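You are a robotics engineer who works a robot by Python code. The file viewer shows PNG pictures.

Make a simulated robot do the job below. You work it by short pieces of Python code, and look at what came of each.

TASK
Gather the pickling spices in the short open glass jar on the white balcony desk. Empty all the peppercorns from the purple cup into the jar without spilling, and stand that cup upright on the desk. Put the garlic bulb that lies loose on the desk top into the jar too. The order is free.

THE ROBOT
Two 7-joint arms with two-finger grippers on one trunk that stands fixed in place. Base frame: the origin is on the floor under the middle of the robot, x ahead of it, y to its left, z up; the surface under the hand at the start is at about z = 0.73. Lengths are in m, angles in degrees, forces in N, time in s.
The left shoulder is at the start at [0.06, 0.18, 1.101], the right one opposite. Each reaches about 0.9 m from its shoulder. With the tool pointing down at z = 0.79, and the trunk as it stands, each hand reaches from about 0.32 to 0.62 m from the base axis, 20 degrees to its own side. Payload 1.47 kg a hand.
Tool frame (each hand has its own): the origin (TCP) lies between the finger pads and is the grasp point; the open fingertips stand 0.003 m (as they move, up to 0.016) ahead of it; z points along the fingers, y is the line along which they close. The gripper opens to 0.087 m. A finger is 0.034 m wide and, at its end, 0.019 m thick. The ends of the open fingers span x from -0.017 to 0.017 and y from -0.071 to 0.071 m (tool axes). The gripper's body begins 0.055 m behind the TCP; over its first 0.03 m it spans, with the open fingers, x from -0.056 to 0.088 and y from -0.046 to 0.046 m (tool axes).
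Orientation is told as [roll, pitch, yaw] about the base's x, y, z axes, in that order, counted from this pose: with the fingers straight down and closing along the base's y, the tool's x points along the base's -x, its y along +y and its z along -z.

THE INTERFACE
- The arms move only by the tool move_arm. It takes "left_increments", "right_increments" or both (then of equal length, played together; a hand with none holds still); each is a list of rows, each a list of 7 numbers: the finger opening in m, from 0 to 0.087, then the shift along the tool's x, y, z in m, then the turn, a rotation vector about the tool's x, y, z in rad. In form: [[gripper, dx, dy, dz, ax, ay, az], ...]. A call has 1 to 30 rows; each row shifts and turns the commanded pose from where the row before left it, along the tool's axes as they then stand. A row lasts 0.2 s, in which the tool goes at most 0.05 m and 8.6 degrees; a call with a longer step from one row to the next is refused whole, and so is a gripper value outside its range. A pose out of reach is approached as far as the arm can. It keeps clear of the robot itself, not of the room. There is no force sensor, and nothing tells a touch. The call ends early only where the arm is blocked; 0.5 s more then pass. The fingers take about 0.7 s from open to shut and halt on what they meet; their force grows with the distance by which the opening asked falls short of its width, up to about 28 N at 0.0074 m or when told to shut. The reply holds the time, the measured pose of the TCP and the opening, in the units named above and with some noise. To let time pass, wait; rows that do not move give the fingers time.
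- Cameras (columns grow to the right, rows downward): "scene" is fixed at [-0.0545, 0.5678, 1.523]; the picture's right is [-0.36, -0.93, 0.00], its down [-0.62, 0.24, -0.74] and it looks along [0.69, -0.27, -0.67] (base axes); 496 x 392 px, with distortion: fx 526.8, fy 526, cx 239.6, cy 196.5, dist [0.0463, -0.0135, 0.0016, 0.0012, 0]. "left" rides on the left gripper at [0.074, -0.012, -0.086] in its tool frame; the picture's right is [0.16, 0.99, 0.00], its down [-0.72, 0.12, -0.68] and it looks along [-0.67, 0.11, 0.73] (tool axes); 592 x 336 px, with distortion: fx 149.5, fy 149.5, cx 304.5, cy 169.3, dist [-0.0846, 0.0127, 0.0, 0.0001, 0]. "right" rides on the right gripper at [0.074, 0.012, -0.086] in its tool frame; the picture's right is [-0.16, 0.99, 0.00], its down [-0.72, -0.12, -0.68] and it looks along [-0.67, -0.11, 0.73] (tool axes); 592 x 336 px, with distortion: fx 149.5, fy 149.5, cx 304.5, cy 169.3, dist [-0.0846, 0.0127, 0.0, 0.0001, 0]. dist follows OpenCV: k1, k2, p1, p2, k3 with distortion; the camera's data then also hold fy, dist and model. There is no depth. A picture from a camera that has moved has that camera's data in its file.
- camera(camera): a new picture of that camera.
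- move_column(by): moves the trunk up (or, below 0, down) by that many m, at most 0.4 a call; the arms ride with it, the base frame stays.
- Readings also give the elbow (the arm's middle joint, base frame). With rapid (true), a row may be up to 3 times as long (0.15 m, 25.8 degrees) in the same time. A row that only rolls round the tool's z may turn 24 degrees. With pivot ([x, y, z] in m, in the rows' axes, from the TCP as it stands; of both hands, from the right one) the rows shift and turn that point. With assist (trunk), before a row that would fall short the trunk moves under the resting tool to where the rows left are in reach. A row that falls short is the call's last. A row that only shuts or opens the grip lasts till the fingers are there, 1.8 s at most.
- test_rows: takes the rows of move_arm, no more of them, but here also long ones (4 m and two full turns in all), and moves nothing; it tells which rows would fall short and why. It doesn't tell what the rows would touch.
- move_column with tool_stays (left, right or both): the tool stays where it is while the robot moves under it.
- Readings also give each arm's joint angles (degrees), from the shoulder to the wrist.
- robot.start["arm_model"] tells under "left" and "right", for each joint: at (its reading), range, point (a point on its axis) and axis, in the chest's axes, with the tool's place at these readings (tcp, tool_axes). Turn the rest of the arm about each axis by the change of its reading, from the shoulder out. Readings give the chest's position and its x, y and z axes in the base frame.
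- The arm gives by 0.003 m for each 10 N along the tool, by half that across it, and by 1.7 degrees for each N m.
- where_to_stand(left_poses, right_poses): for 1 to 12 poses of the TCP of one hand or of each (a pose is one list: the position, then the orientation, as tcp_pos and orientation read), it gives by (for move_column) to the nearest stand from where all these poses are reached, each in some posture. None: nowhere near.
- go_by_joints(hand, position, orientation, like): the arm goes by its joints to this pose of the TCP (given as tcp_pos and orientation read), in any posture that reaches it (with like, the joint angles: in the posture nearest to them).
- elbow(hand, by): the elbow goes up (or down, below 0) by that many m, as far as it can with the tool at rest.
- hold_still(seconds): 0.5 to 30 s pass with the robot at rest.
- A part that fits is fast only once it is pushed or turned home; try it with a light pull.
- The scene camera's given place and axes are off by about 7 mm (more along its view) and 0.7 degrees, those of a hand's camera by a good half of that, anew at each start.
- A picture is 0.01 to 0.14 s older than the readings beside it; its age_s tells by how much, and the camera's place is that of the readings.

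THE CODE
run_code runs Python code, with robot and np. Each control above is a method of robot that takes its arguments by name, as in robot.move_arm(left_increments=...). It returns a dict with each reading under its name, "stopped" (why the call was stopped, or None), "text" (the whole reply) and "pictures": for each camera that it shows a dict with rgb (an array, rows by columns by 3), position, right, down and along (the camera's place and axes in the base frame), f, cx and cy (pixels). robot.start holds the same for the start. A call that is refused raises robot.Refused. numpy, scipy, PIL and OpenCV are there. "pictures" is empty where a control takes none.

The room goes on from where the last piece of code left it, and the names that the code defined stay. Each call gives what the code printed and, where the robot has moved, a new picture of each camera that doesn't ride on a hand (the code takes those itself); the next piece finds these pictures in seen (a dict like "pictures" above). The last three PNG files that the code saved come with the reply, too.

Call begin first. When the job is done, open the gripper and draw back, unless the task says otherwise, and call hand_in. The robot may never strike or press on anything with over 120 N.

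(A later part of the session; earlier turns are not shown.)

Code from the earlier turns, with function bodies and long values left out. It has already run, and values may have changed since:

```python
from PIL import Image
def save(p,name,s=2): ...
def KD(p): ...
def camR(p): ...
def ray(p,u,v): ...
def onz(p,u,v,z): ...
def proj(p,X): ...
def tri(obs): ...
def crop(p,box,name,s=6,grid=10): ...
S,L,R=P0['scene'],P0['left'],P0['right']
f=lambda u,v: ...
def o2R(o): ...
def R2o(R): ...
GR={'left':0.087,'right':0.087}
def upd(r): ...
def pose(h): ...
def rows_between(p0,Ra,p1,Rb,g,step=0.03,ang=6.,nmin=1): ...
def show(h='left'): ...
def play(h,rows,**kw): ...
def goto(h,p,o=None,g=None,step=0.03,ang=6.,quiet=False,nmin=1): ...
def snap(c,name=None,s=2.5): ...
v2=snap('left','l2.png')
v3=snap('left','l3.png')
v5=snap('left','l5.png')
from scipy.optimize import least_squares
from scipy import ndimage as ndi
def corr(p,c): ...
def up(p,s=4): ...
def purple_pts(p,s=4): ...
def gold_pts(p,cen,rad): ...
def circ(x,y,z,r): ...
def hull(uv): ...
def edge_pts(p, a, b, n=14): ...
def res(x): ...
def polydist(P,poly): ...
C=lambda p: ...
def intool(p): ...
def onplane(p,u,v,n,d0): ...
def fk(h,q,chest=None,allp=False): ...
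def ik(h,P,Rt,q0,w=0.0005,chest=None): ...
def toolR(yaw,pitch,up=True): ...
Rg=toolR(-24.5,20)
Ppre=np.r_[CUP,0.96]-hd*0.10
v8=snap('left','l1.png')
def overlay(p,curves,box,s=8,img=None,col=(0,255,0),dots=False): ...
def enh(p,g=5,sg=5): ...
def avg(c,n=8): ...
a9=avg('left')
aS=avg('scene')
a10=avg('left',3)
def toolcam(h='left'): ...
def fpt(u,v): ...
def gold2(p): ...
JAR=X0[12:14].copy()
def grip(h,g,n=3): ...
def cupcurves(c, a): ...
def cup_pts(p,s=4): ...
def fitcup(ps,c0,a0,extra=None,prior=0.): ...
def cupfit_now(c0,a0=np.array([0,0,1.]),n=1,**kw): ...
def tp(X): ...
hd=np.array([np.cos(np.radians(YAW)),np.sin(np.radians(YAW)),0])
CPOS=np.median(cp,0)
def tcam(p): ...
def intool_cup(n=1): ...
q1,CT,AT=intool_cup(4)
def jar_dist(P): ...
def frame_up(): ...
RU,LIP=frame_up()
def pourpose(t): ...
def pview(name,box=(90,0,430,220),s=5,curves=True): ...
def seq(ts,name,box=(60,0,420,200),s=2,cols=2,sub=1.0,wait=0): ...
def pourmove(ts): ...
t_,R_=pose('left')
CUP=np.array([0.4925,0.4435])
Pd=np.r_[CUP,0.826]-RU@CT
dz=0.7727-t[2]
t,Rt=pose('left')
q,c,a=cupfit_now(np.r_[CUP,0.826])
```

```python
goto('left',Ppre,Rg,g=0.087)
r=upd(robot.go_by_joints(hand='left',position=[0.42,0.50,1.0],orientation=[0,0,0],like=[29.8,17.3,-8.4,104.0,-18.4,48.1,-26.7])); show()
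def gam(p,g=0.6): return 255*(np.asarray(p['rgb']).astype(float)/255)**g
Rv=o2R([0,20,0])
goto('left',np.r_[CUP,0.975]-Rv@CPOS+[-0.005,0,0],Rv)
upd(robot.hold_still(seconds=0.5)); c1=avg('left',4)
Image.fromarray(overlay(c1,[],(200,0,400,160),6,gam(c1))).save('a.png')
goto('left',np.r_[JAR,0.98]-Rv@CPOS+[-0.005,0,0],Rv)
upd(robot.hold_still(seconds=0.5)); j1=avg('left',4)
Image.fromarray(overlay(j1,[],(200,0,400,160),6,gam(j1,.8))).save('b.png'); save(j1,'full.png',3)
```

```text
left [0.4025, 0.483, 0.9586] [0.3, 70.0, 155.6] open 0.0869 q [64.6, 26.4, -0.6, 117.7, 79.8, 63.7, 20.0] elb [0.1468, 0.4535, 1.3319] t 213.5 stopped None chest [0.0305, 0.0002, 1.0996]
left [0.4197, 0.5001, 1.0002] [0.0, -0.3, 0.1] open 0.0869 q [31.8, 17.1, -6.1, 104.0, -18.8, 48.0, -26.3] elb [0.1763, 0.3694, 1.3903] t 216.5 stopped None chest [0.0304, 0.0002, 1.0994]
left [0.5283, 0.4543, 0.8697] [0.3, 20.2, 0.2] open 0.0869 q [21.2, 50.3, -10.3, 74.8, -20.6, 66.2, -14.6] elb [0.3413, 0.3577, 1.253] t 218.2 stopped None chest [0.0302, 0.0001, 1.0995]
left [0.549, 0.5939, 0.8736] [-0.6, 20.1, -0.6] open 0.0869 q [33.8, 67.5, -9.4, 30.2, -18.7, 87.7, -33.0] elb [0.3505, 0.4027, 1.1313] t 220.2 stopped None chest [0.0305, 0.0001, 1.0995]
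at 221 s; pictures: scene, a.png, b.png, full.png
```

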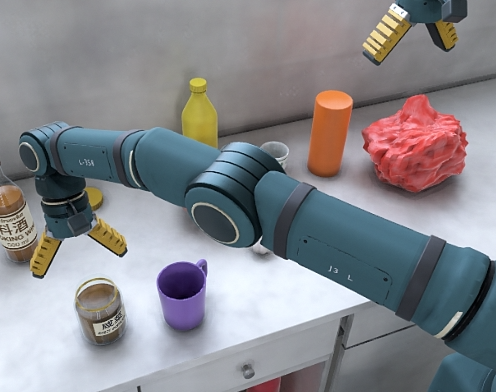

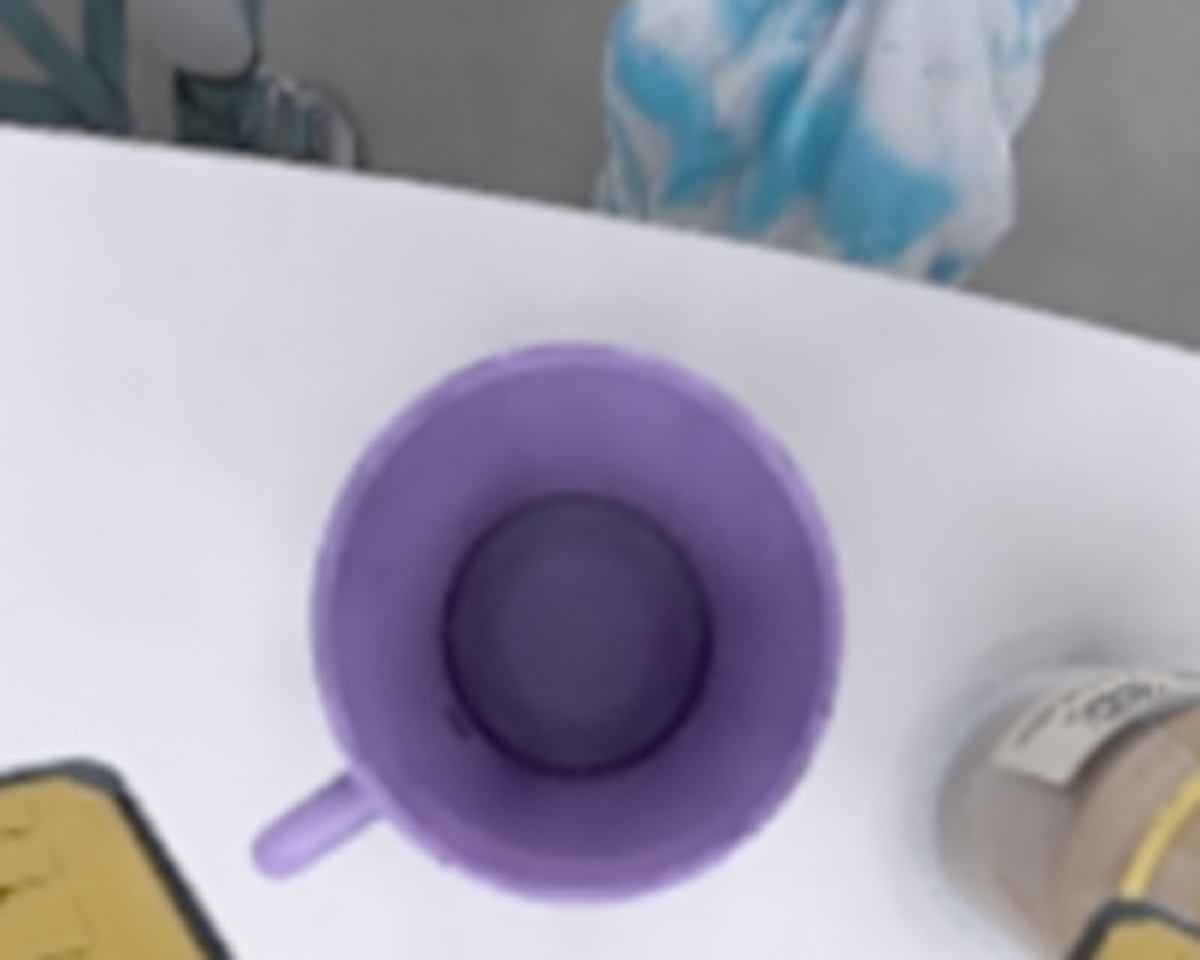

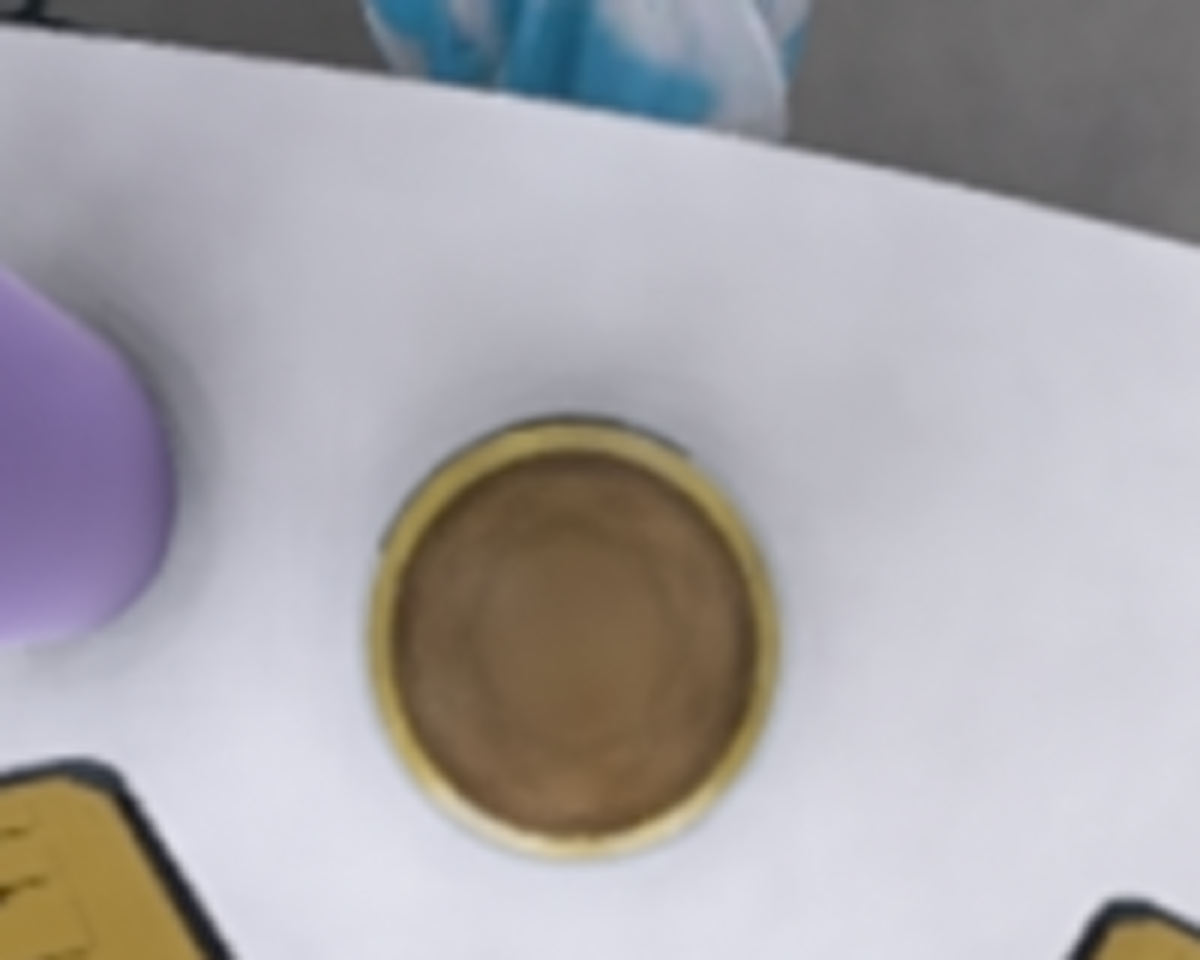

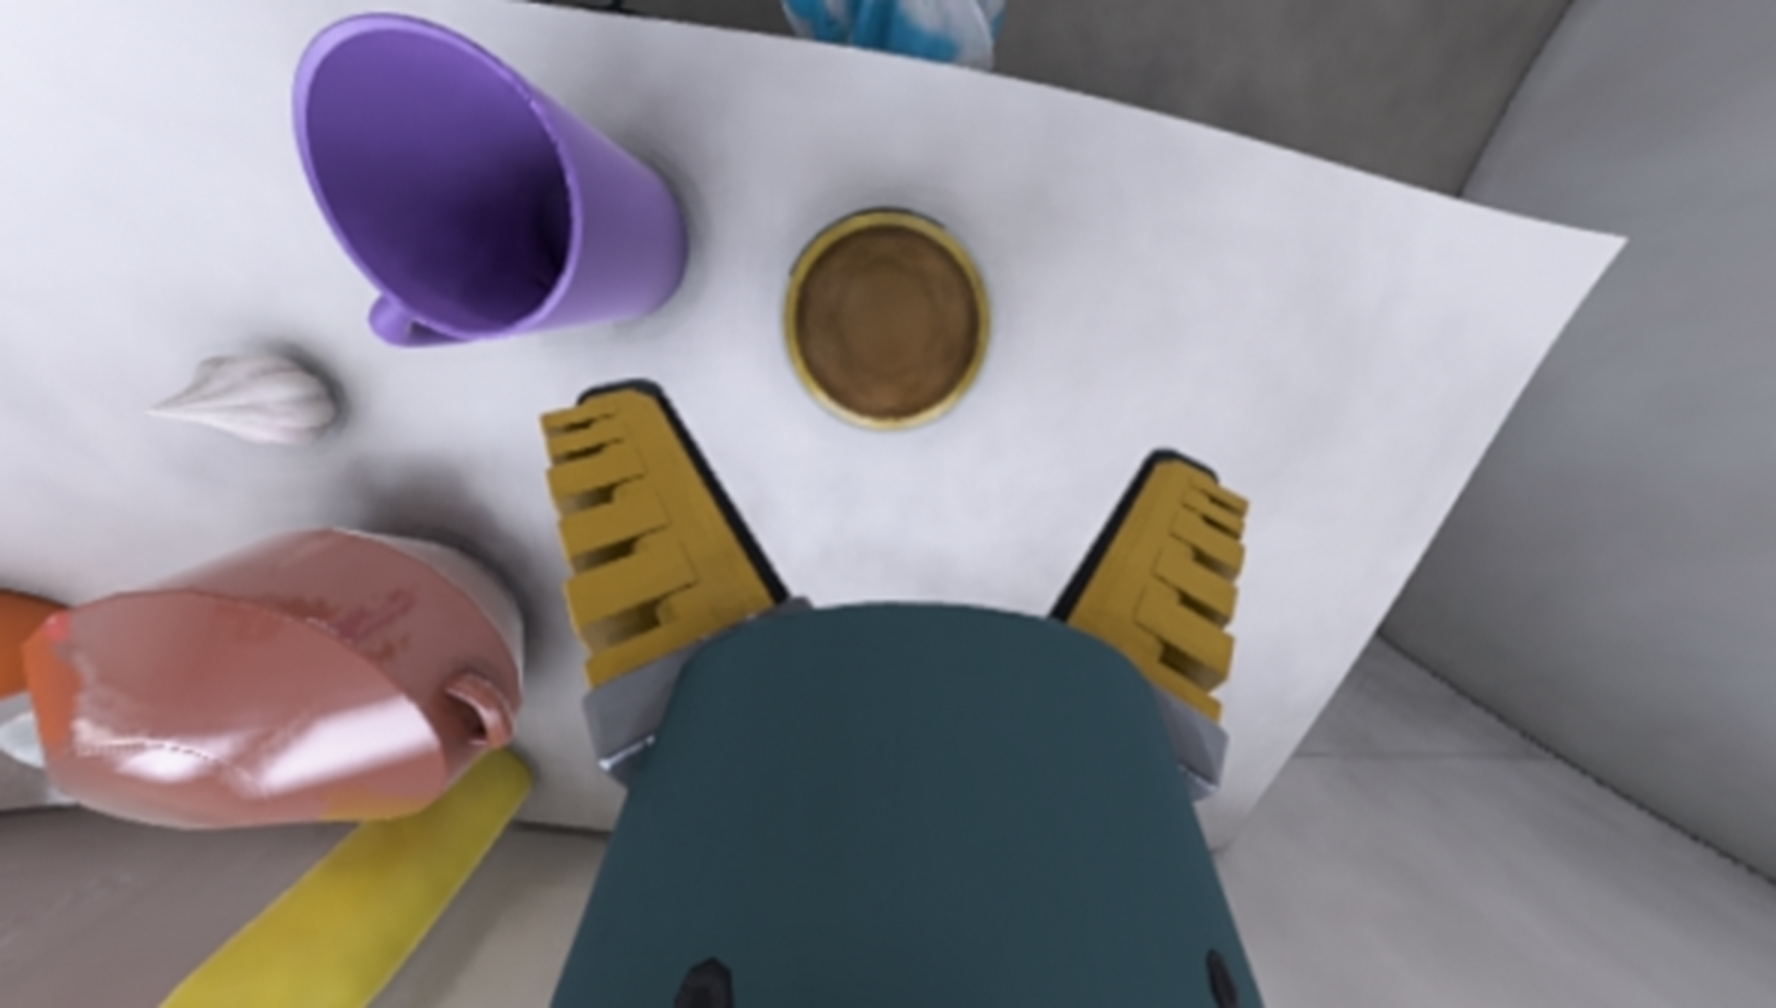

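```python
goto('left',[0.52,0.48,0.93],[0,0,0])
goto('left',[0.59,0.26,0.93],[0,0,0])
aS2=avg('scene',6)
box=(62,262,135,352)
Image.fromarray(np.hstack([overlay(aS,[],box,10),overlay(aS2,[],box,10)])).save('a.png')
goto('left',[0.59,0.26,0.86],[0,0,0],step=0.02)
upd(robot.hold_still(seconds=0.5)); g1=avg('left',3); save(g1,'full.png',3)
```

```text
left [0.5229, 0.481, 0.927] [0.2, -0.2, -0.1] open 0.0869 q [25.9, 34.9, -7.3, 89.2, -17.8, 46.6, -20.4] elb [0.2716, 0.377, 1.324] t 222.1 stopped None chest [0.0306, 0.0004, 1.0995]
left [0.5909, 0.2622, 0.9299] [0.1, 0.0, 0.0] open 0.0869 q [1.5, 40.9, -8.7, 93.0, -20.3, 45.4, 6.3] elb [0.3238, 0.2772, 1.3353] t 224.3 stopped None chest [0.0304, 0.0004, 1.0995]
left [0.5892, 0.2602, 0.8598] [0.1, -0.1, 0.0] open 0.0869 q [3.1, 48.1, -9.6, 93.0, -21.0, 37.8, 7.1] elb [0.3551, 0.2742, 1.2956] t 225.5 stopped None chest [0.0305, 0.0002, 1.0995]
at 226 s; pictures: scene, a.png, full.png
```

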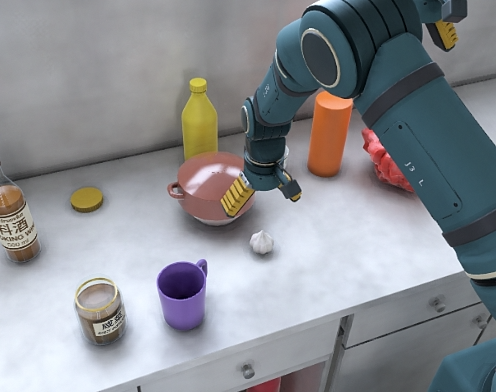

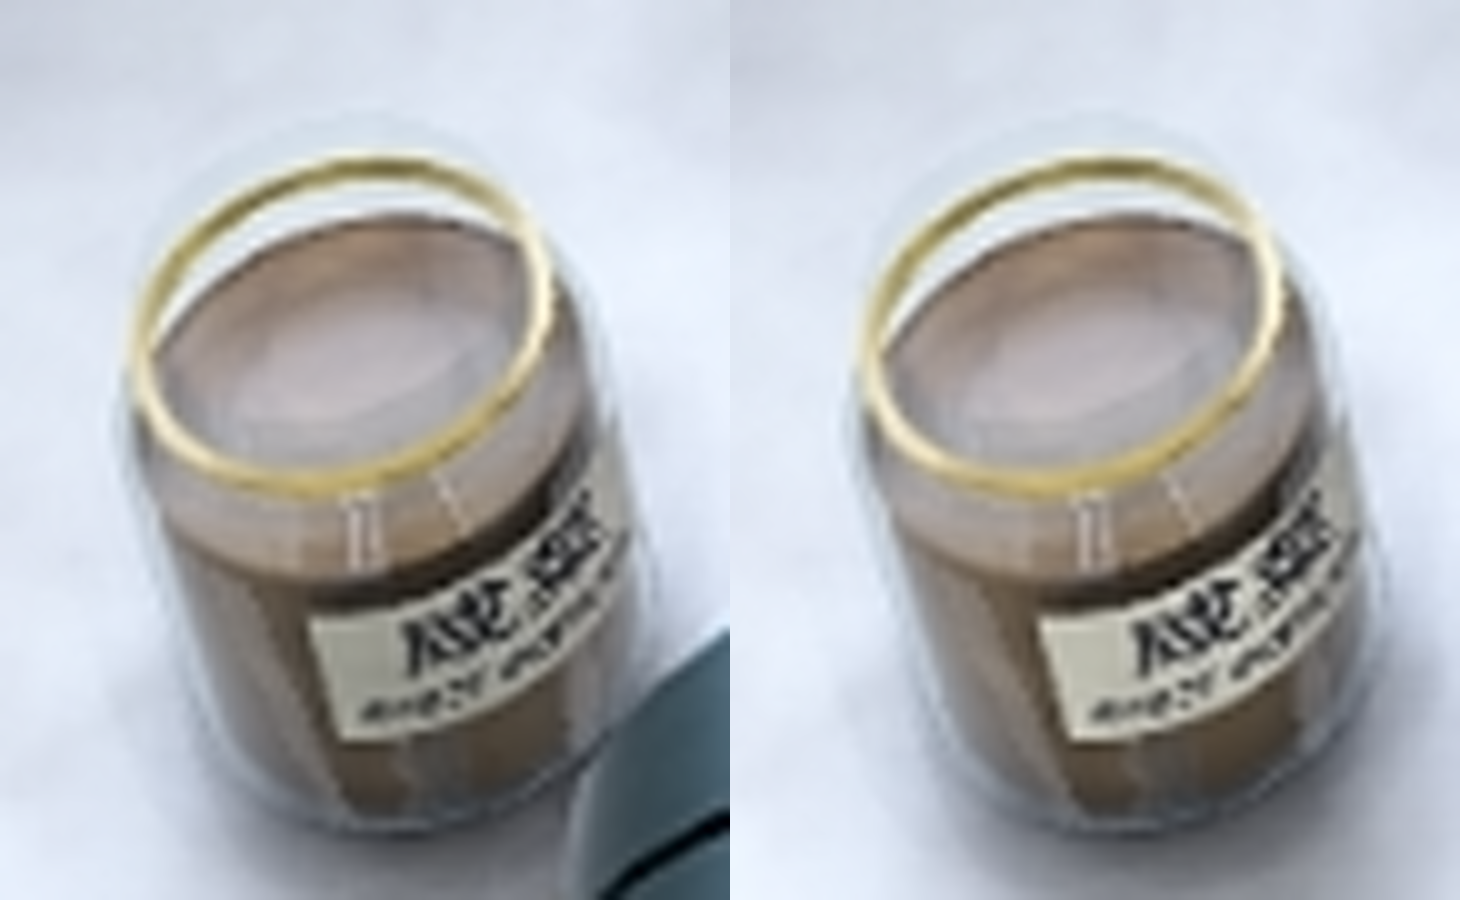

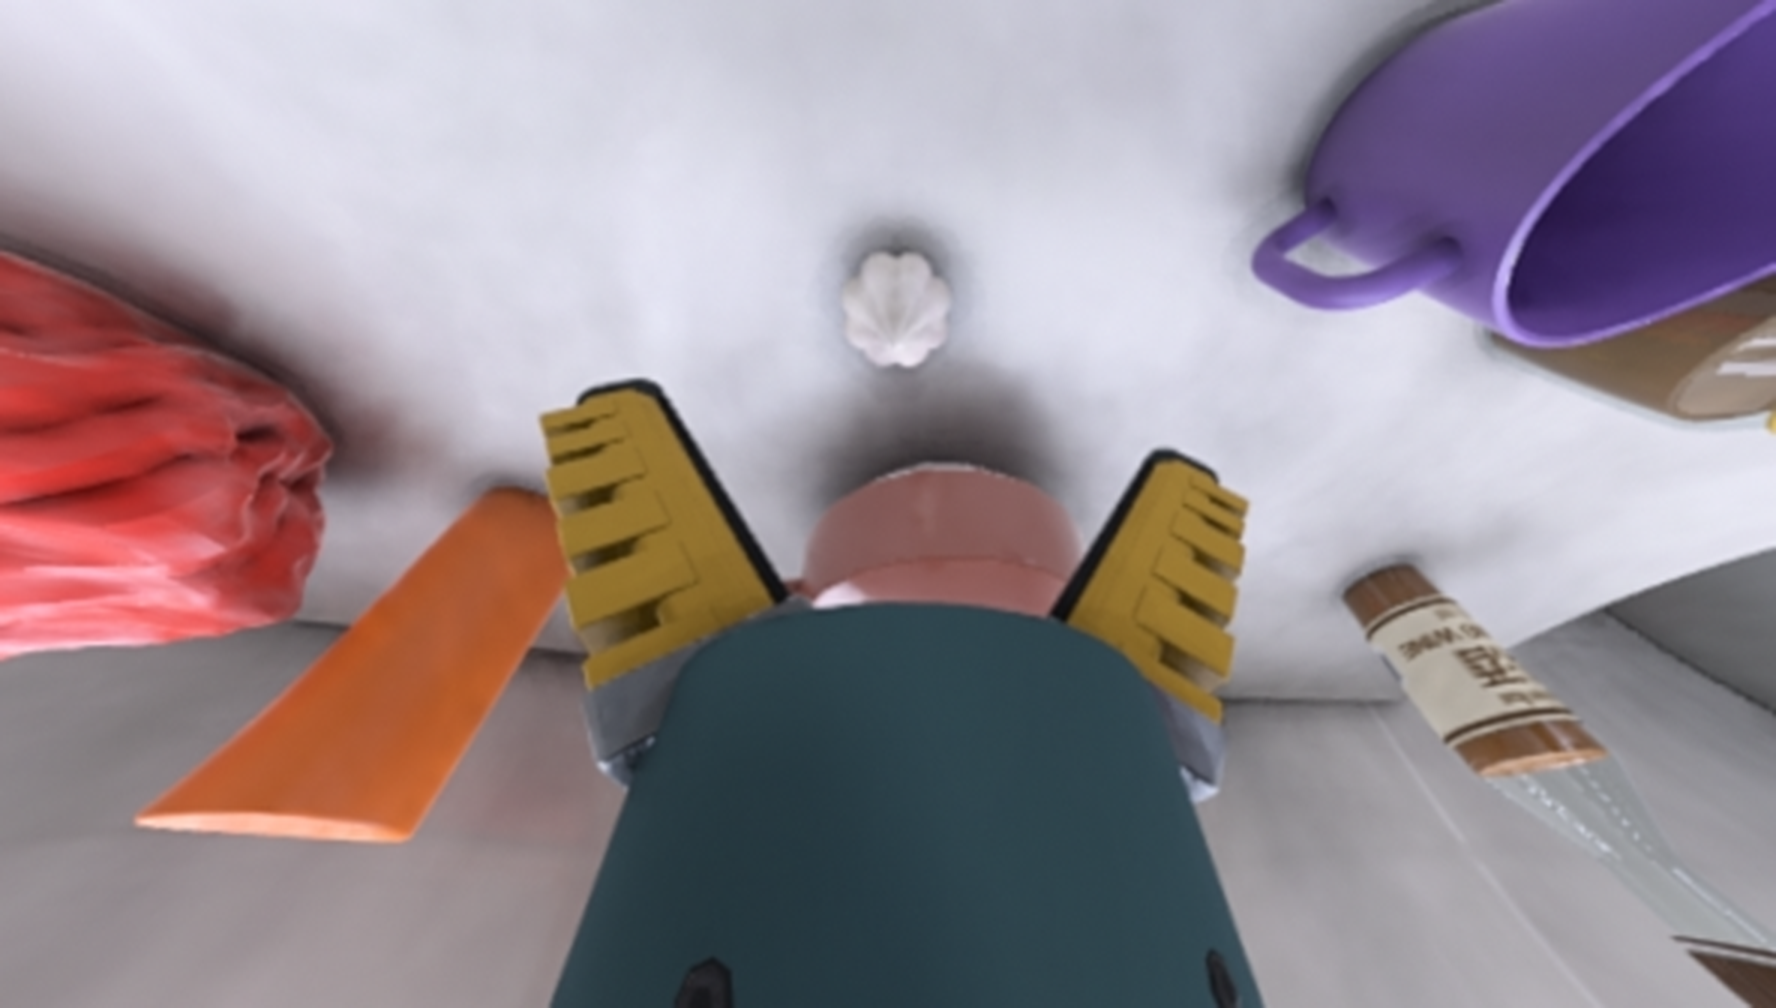

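```python
f3=lambda u,v:(u/3-1/3,v/3-1/3)
G,e=tri([(C(g1),*f3(897,308)),(C(v2),*f(487,260)),(C(v3),*f(359,251)),(C(v5),*f(718,466)),(C(a10),*f(892,213)),(C(a9),*f(1,1))][:5]); print('garlic centre',G,e)
for uv in [(842,303),(952,310),(905,251),(862,262),(932,262),(856,345),(940,345),(895,368)]:
    o,d=ray(C(g1),*f3(*uv)); print(uv,round(np.linalg.norm(np.cross(G-o,d)),4))
print('tip',tri([(C(j1),*f3(148,411)),(C(v3),*f(316,275)),(C(v5),*f(717,497)),(C(a10),*f(909,178))]))
# pot: silhouette rays, widest band
rs=[(g1,f3(806,560)),(g1,f3(1084,575)),(a10,f(724,100)),(a10,f(889,105)),(S,f(446,470)),(S,f(638,480)),(v5,f(776,495)),(v8,f(718,195)),(v8,f(856,205))]
def rr(x):
    out=[]
    for p,uv in rs:
        o,d=ray(C(p),*uv); n=np.array([-d[1],d[0]])/np.linalg.norm(d[:2]); out.append(abs((x[:2]-o[:2])@n)-x[2])
    return out
s=least_squares(rr,[.73,.31,.08],loss='soft_l1',f_scale=.003); POT=s.x; print('pot',POT,s.fun, 'gap from garlic',np.linalg.norm(POT[:2]-G[:2])-POT[2])
Image.fromarray(np.hstack([overlay(g1,[circ(*G,.022),G[None]],(265,70,335,140),10,dots=True),overlay(a10,[circ(*G,.022),G[None]],(325,50,395,120),10,dots=True)])).save('a.png')
```

```text
garlic centre [0.5881 0.2551 0.7466] [0.0005, 0.001, 0.0, 0.0006, 0.0005]
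(842, 303) 0.0244
(952, 310) 0.0236
(905, 251) 0.0229
(862, 262) 0.0238
(932, 262) 0.0235
(856, 345) 0.0244
(940, 345) 0.0243
(895, 368) 0.0256
tip (array([0.5907, 0.2509, 0.7843]), [0.0026, 0.0013, 0.0033, 0.0027])
pot [0.7299 0.299  0.0807] [-0.0017 -0.0001  0.0012  0.0043  0.0007  0.0003 -0.005  -0.0018  0.0012] gap from garlic 0.06776595538916151
at 226 s; pictures: a.png
```

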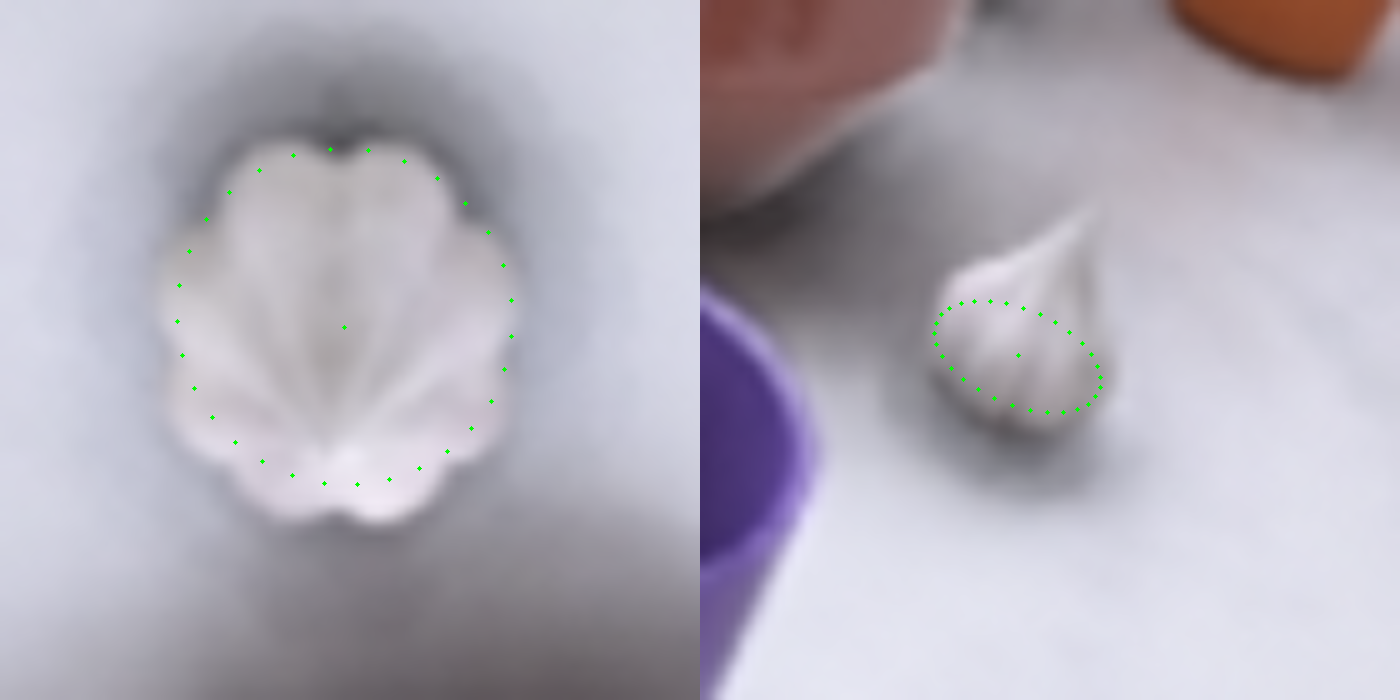

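```python
G=np.array([0.5885,0.255,0.749])
goto('left',[G[0],G[1],0.87],[0,0,-45],g=0.06)
goto('left',[G[0],G[1],0.805],[0,0,-45],step=0.015)
upd(robot.hold_still(seconds=0.5)); show(); g2=avg('left',3)
Image.fromarray(overlay(g2,[circ(*G,.0235),G[None],circ(*POT[:2],0.80,POT[2])],(170,20,440,220),6,dots=True)).save('a.png')
```

```text
left [0.5872, 0.2549, 0.8712] [-0.2, 0.0, -45.0] open 0.0612 q [10.7, 46.4, 2.5, 93.5, -33.2, 42.1, -28.7] elb [0.3438, 0.3023, 1.2928] t 228.0 stopped None chest [0.0299, -0.0002, 1.1008]
left [0.5887, 0.2535, 0.805] [-0.3, 0.1, -45.0] open 0.0612 q [11.5, 54.2, 0.3, 91.0, -34.9, 36.2, -27.4] elb [0.371, 0.3006, 1.2514] t 229.3 stopped None chest [0.0302, -0.0, 1.1008]
left [0.5878, 0.2531, 0.8044] [-0.3, 0.1, -45.0] open 0.0612 q [11.5, 54.1, 0.3, 91.1, -35.0, 36.2, -27.4] elb [0.3686, 0.3037, 1.2518] t 229.8 stopped None chest [0.03, -0.0001, 1.1008]
at 230 s; pictures: scene, a.png
```

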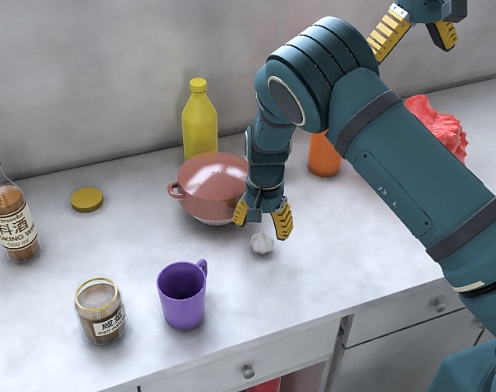

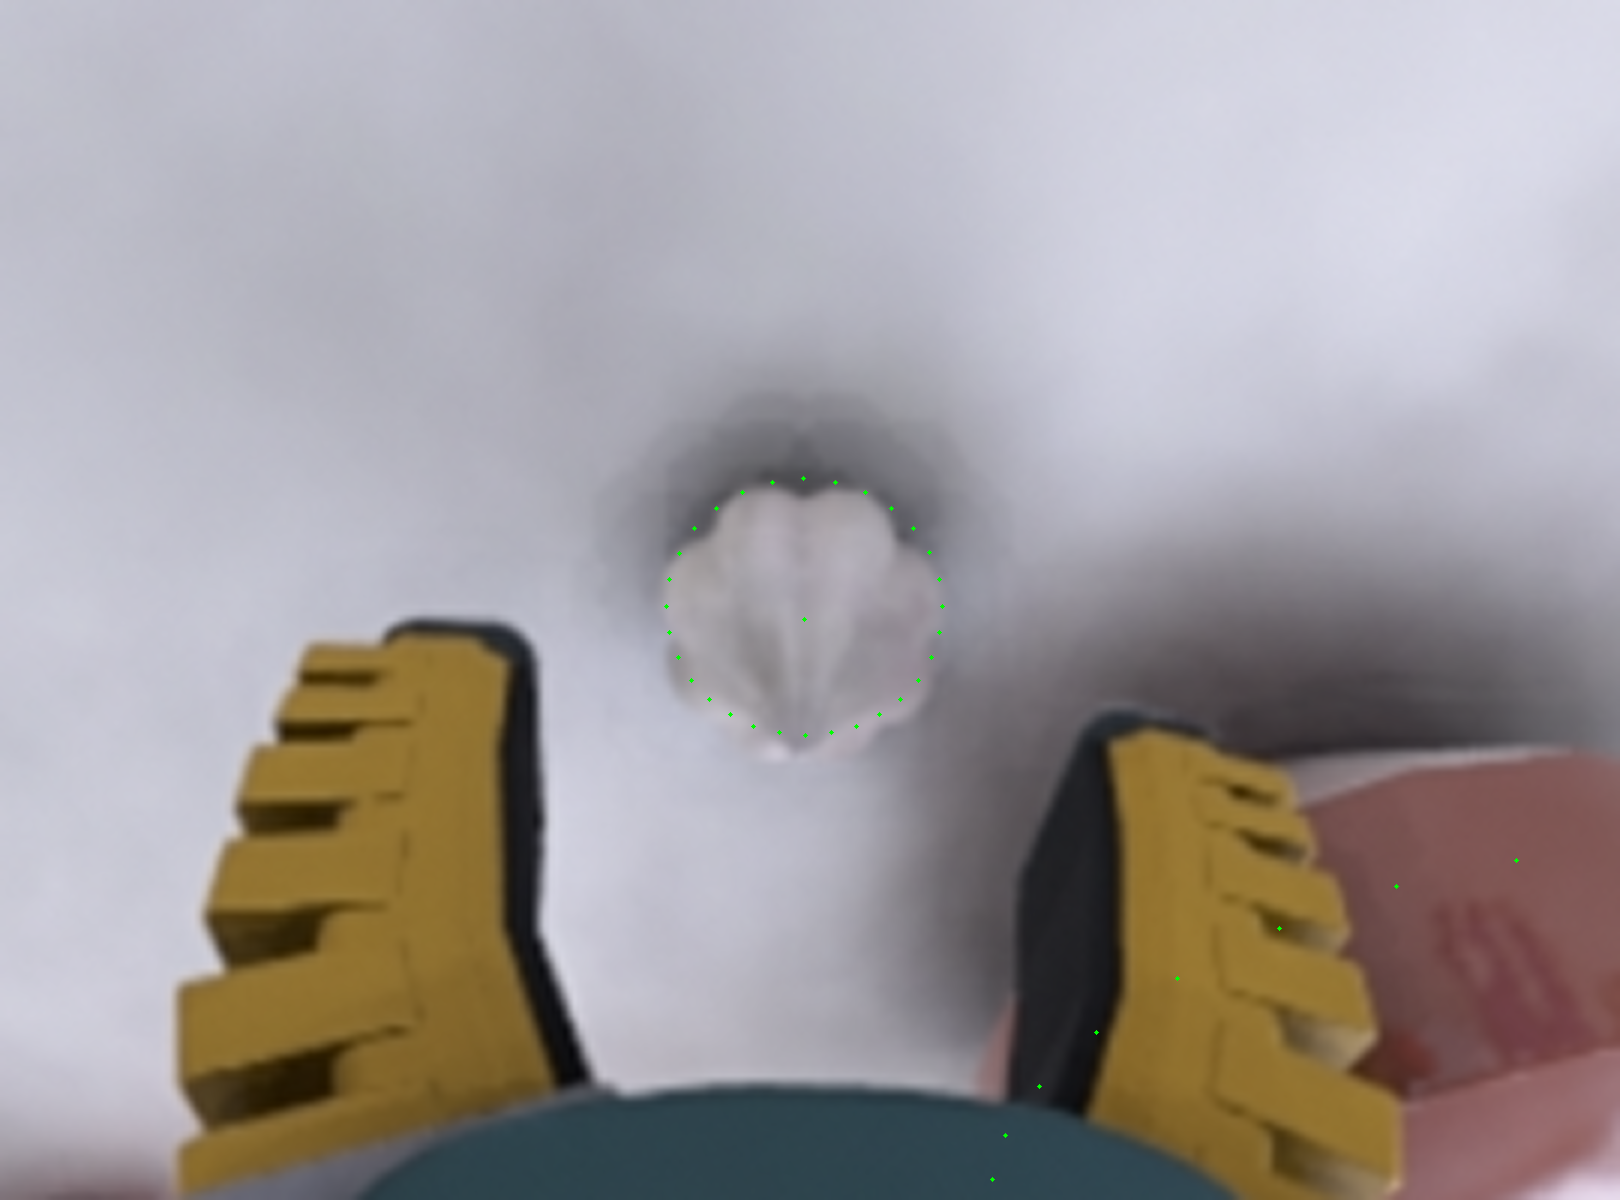

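```python
G=np.array([0.5890,0.2543,0.750])
goto('left',[G[0],G[1],0.775],[0,0,-45],step=0.01)
goto('left',[G[0],G[1],0.756],[0,0,-45],step=0.006)
ga=snap('left')
for g in [0.052,0.046,0.040,0.034]:
    r=grip('left',g,2)
gb=snap('left'); Tg=pose('left')
play('left',[[0.034,0,0,-0.003,0,0,0]]*3); show()
upd(robot.hold_still(seconds=1.5)); show()
gc=snap('left')
Image.fromarray(np.hstack([overlay(z,[],(225,90,385,210),4) for z in (ga,gb,gc)])).save('a.png')
```

```text
left [0.5892, 0.2536, 0.7742] [-0.3, 0.1, -45.0] open 0.0612 q [12.0, 57.9, -0.5, 89.0, -35.5, 34.2, -27.2] elb [0.382, 0.3013, 1.23] t 230.8 stopped None chest [0.0301, -0.0, 1.1008]
left [0.5905, 0.2551, 0.7573] [0.5, -0.2, -45.0] open 0.0612 q [12.0, 59.9, -1.5, 88.4, -36.3, 32.0, -26.6] elb [0.3876, 0.2968, 1.2179] t 232.0 stopped None chest [0.0301, -0.0001, 1.1008]
asked 0.052 -> 0.0533 [0.5905, 0.2552, 0.7574] [0.5, -0.2, -45.0]
asked 0.046 -> 0.0474 [0.5905, 0.2553, 0.7573] [0.5, -0.2, -45.0]
asked 0.04 -> 0.0432 [0.5904, 0.2552, 0.7576] [0.5, -0.2, -45.0]
asked 0.034 -> 0.0403 [0.5893, 0.2563, 0.7589] [0.5, -0.3, -45.0]
left [0.5902, 0.2551, 0.7663] [0.5, -0.3, -45.0] open 0.0403 q [11.9, 58.7, -1.3, 89.0, -36.1, 32.5, -26.7] elb [0.3816, 0.2981, 1.2225] t 236.9 stopped None chest [0.03, -0.0001, 1.1008]
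left [0.5902, 0.2551, 0.7661] [0.5, -0.2, -45.0] open 0.04 q [11.9, 58.8, -1.3, 89.0, -36.1, 32.5, -26.7] elb [0.3816, 0.2981, 1.2225] t 238.4 stopped None chest [0.03, -0.0001, 1.1008]
at 238 s; pictures: scene, a.png
```

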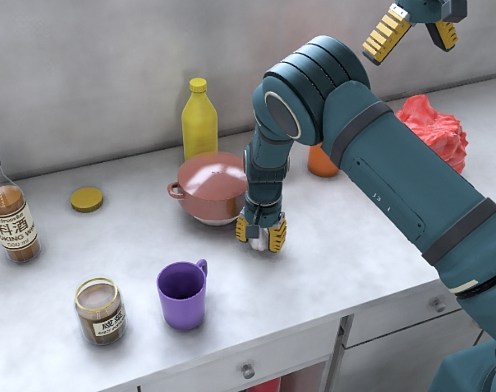

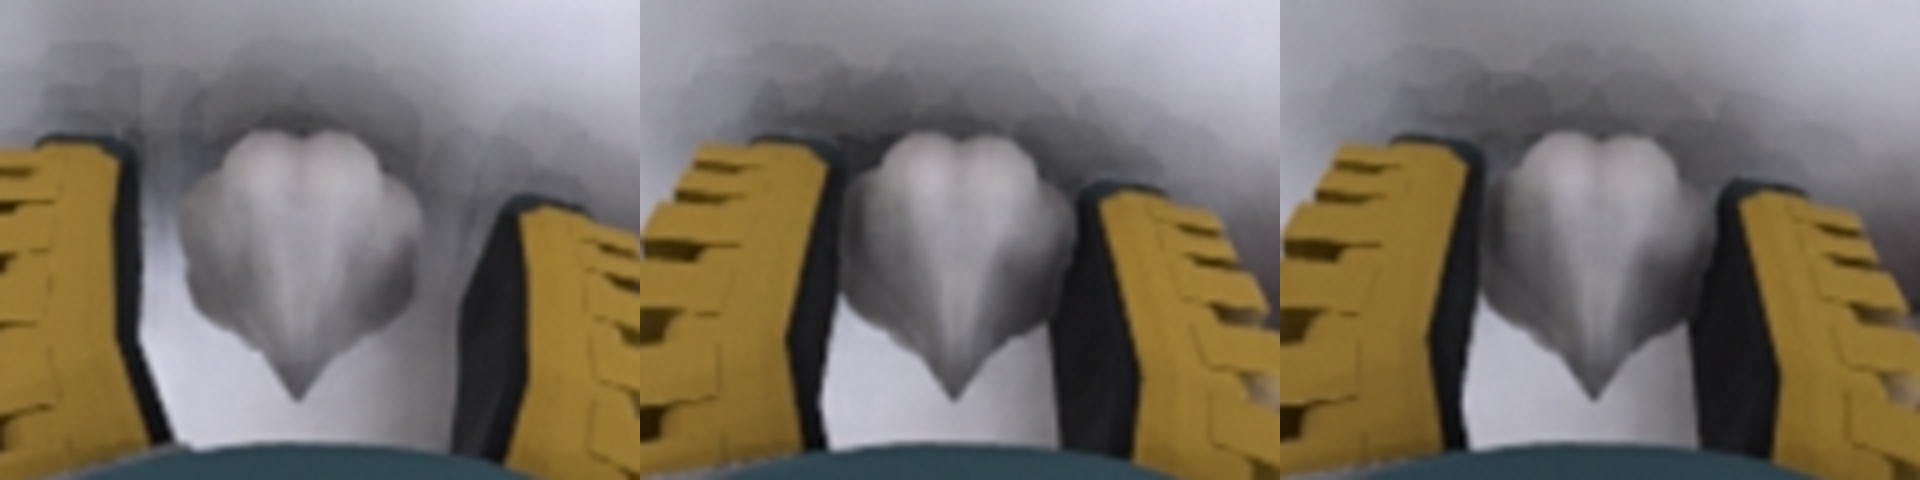

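```python
goto('left',[0.585,0.255,0.90],[0,0,-45],step=0.02)
goto('left',[JAR[0],JAR[1],0.90],[0,0,-20],step=0.025)
goto('left',[JAR[0],JAR[1],0.875],[0,0,-20],step=0.008)
upd(robot.hold_still(seconds=0.5)); show()
def jar_in_tool(n=3,name='a.png'):
    q=avg('left',n); t,Rt=pose('left'); qc=C(tcam(q))
    ring=(circ(*JAR,.8224,.0321)-t)@Rt
    a=np.asarray(q['rgb']).astype(np.float32); sc=(a[...,1]-a[...,2])-1.0*(a[...,0]-a[...,1])
    c=proj(qc,ring)[::2]; tt=np.roll(c,-1,0)-np.roll(c,1,0); nn=np.c_[-tt[:,1],tt[:,0]]; nn/=np.linalg.norm(nn,axis=1)[:,None]; pts=[]
    for ci,ni in zip(c,nn):
        P=ci+np.linspace(-6,6,61)[:,None]*ni; s=ndi.map_coordinates(sc,[P[:,1],P[:,0]],order=3); i=s.argmax()
        if s[i]>14 and s[0]<s[i]*.5 and s[-1]<s[i]*.5:
            w=np.clip(s-s[i]*.5,0,None); pts.append((P*w[:,None]).sum(0)/w.sum())
    pts=np.array(pts)
    s=least_squares(lambda d:np.r_[polydist(pts,proj(qc,ring+d)),d[2]/0.002*.5],np.zeros(3),loss='soft_l1',f_scale=.5,x_scale=.01)
    cen=ring.mean(0)+s.x; print(len(pts),'ring centre in tool',cen,'shift',s.x,'world offset from TCP',Rt@cen)
    im=overlay(tcam(q),[ring+s.x],(200,50,410,215),8,dots=True); Image.fromarray(im).save(name); return cen,q
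cen,q=jar_in_tool()
```

```text
left [0.5852, 0.2567, 0.8987] [-0.1, 0.0, -44.9] open 0.04 q [9.9, 43.1, 2.6, 94.5, -31.7, 44.2, -29.7] elb [0.3305, 0.3071, 1.3104] t 240.3 stopped None chest [0.0302, -0.0001, 1.1008]
left [0.5146, 0.5842, 0.9019] [0.1, 0.0, -19.9] open 0.04 q [40.3, 42.6, 0.4, 72.8, -19.6, 53.1, -49.6] elb [0.2674, 0.4289, 1.267] t 243.6 stopped None chest [0.03, -0.0001, 1.1008]
left [0.5187, 0.5837, 0.8745] [0.1, 0.1, -19.9] open 0.0394 q [40.4, 45.6, 0.1, 71.7, -19.8, 51.2, -49.3] elb [0.2788, 0.4291, 1.25] t 244.7 stopped None chest [0.03, -0.0, 1.1008]
left [0.5188, 0.5836, 0.8747] [0.1, 0.1, -19.9] open 0.0394 q [40.4, 45.6, 0.1, 71.7, -19.8, 51.1, -49.3] elb [0.2788, 0.4291, 1.25] t 245.2 stopped None chest [0.03, -0.0001, 1.1008]
26 ring centre in tool [ 0.0026 -0.0007  0.0516] shift [ 0.0009  0.0001 -0.0007] world offset from TCP [-0.0027  0.0003 -0.0516]
at 245 s; pictures: scene, a.png
```

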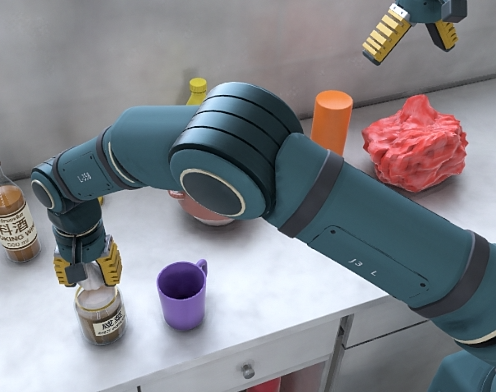

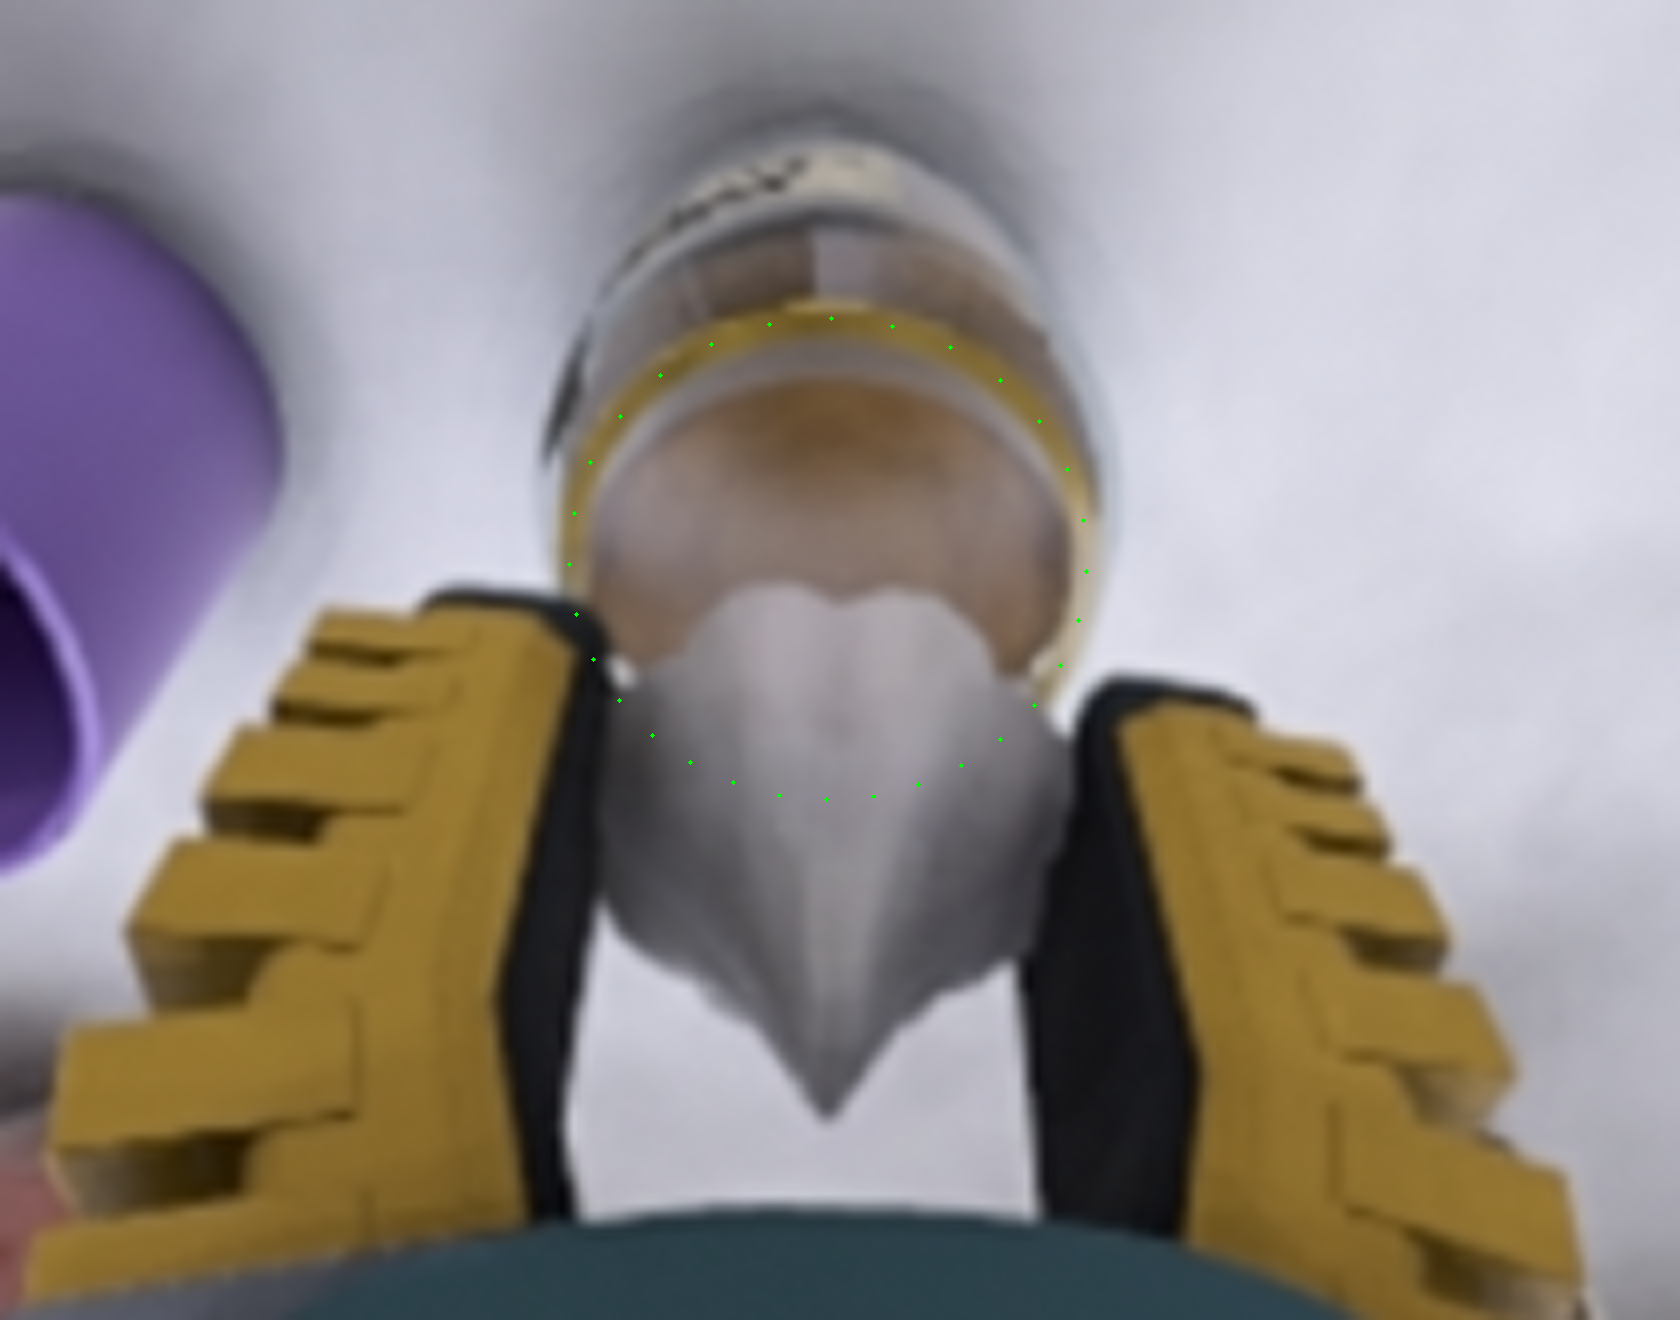

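```python
g=GR['left']
play('left',[[g,0.001,-0.0003,0.003,0,0,0]]*2+[[g,0,0,0.003,0,0,0]]*4); 
upd(robot.hold_still(seconds=0.5)); show()
cen,q=jar_in_tool()
sS=avg('scene',3); Image.fromarray(overlay(sS,[],(45,235,145,355),8)).save('b.png')
```

```text
left [0.5155, 0.5818, 0.8563] [0.1, 0.1, -19.9] open 0.0394 q [40.9, 47.1, -0.1, 72.0, -20.0, 49.2, -49.3] elb [0.2789, 0.4333, 1.2419] t 247.2 stopped None chest [0.03, -0.0001, 1.1008]
19 ring centre in tool [0.0006 0.0003 0.032 ] shift [ 0.0014 -0.0016 -0.0019] world offset from TCP [-0.0005  0.0006 -0.032 ]
at 247 s; pictures: scene, a.png, b.png
```

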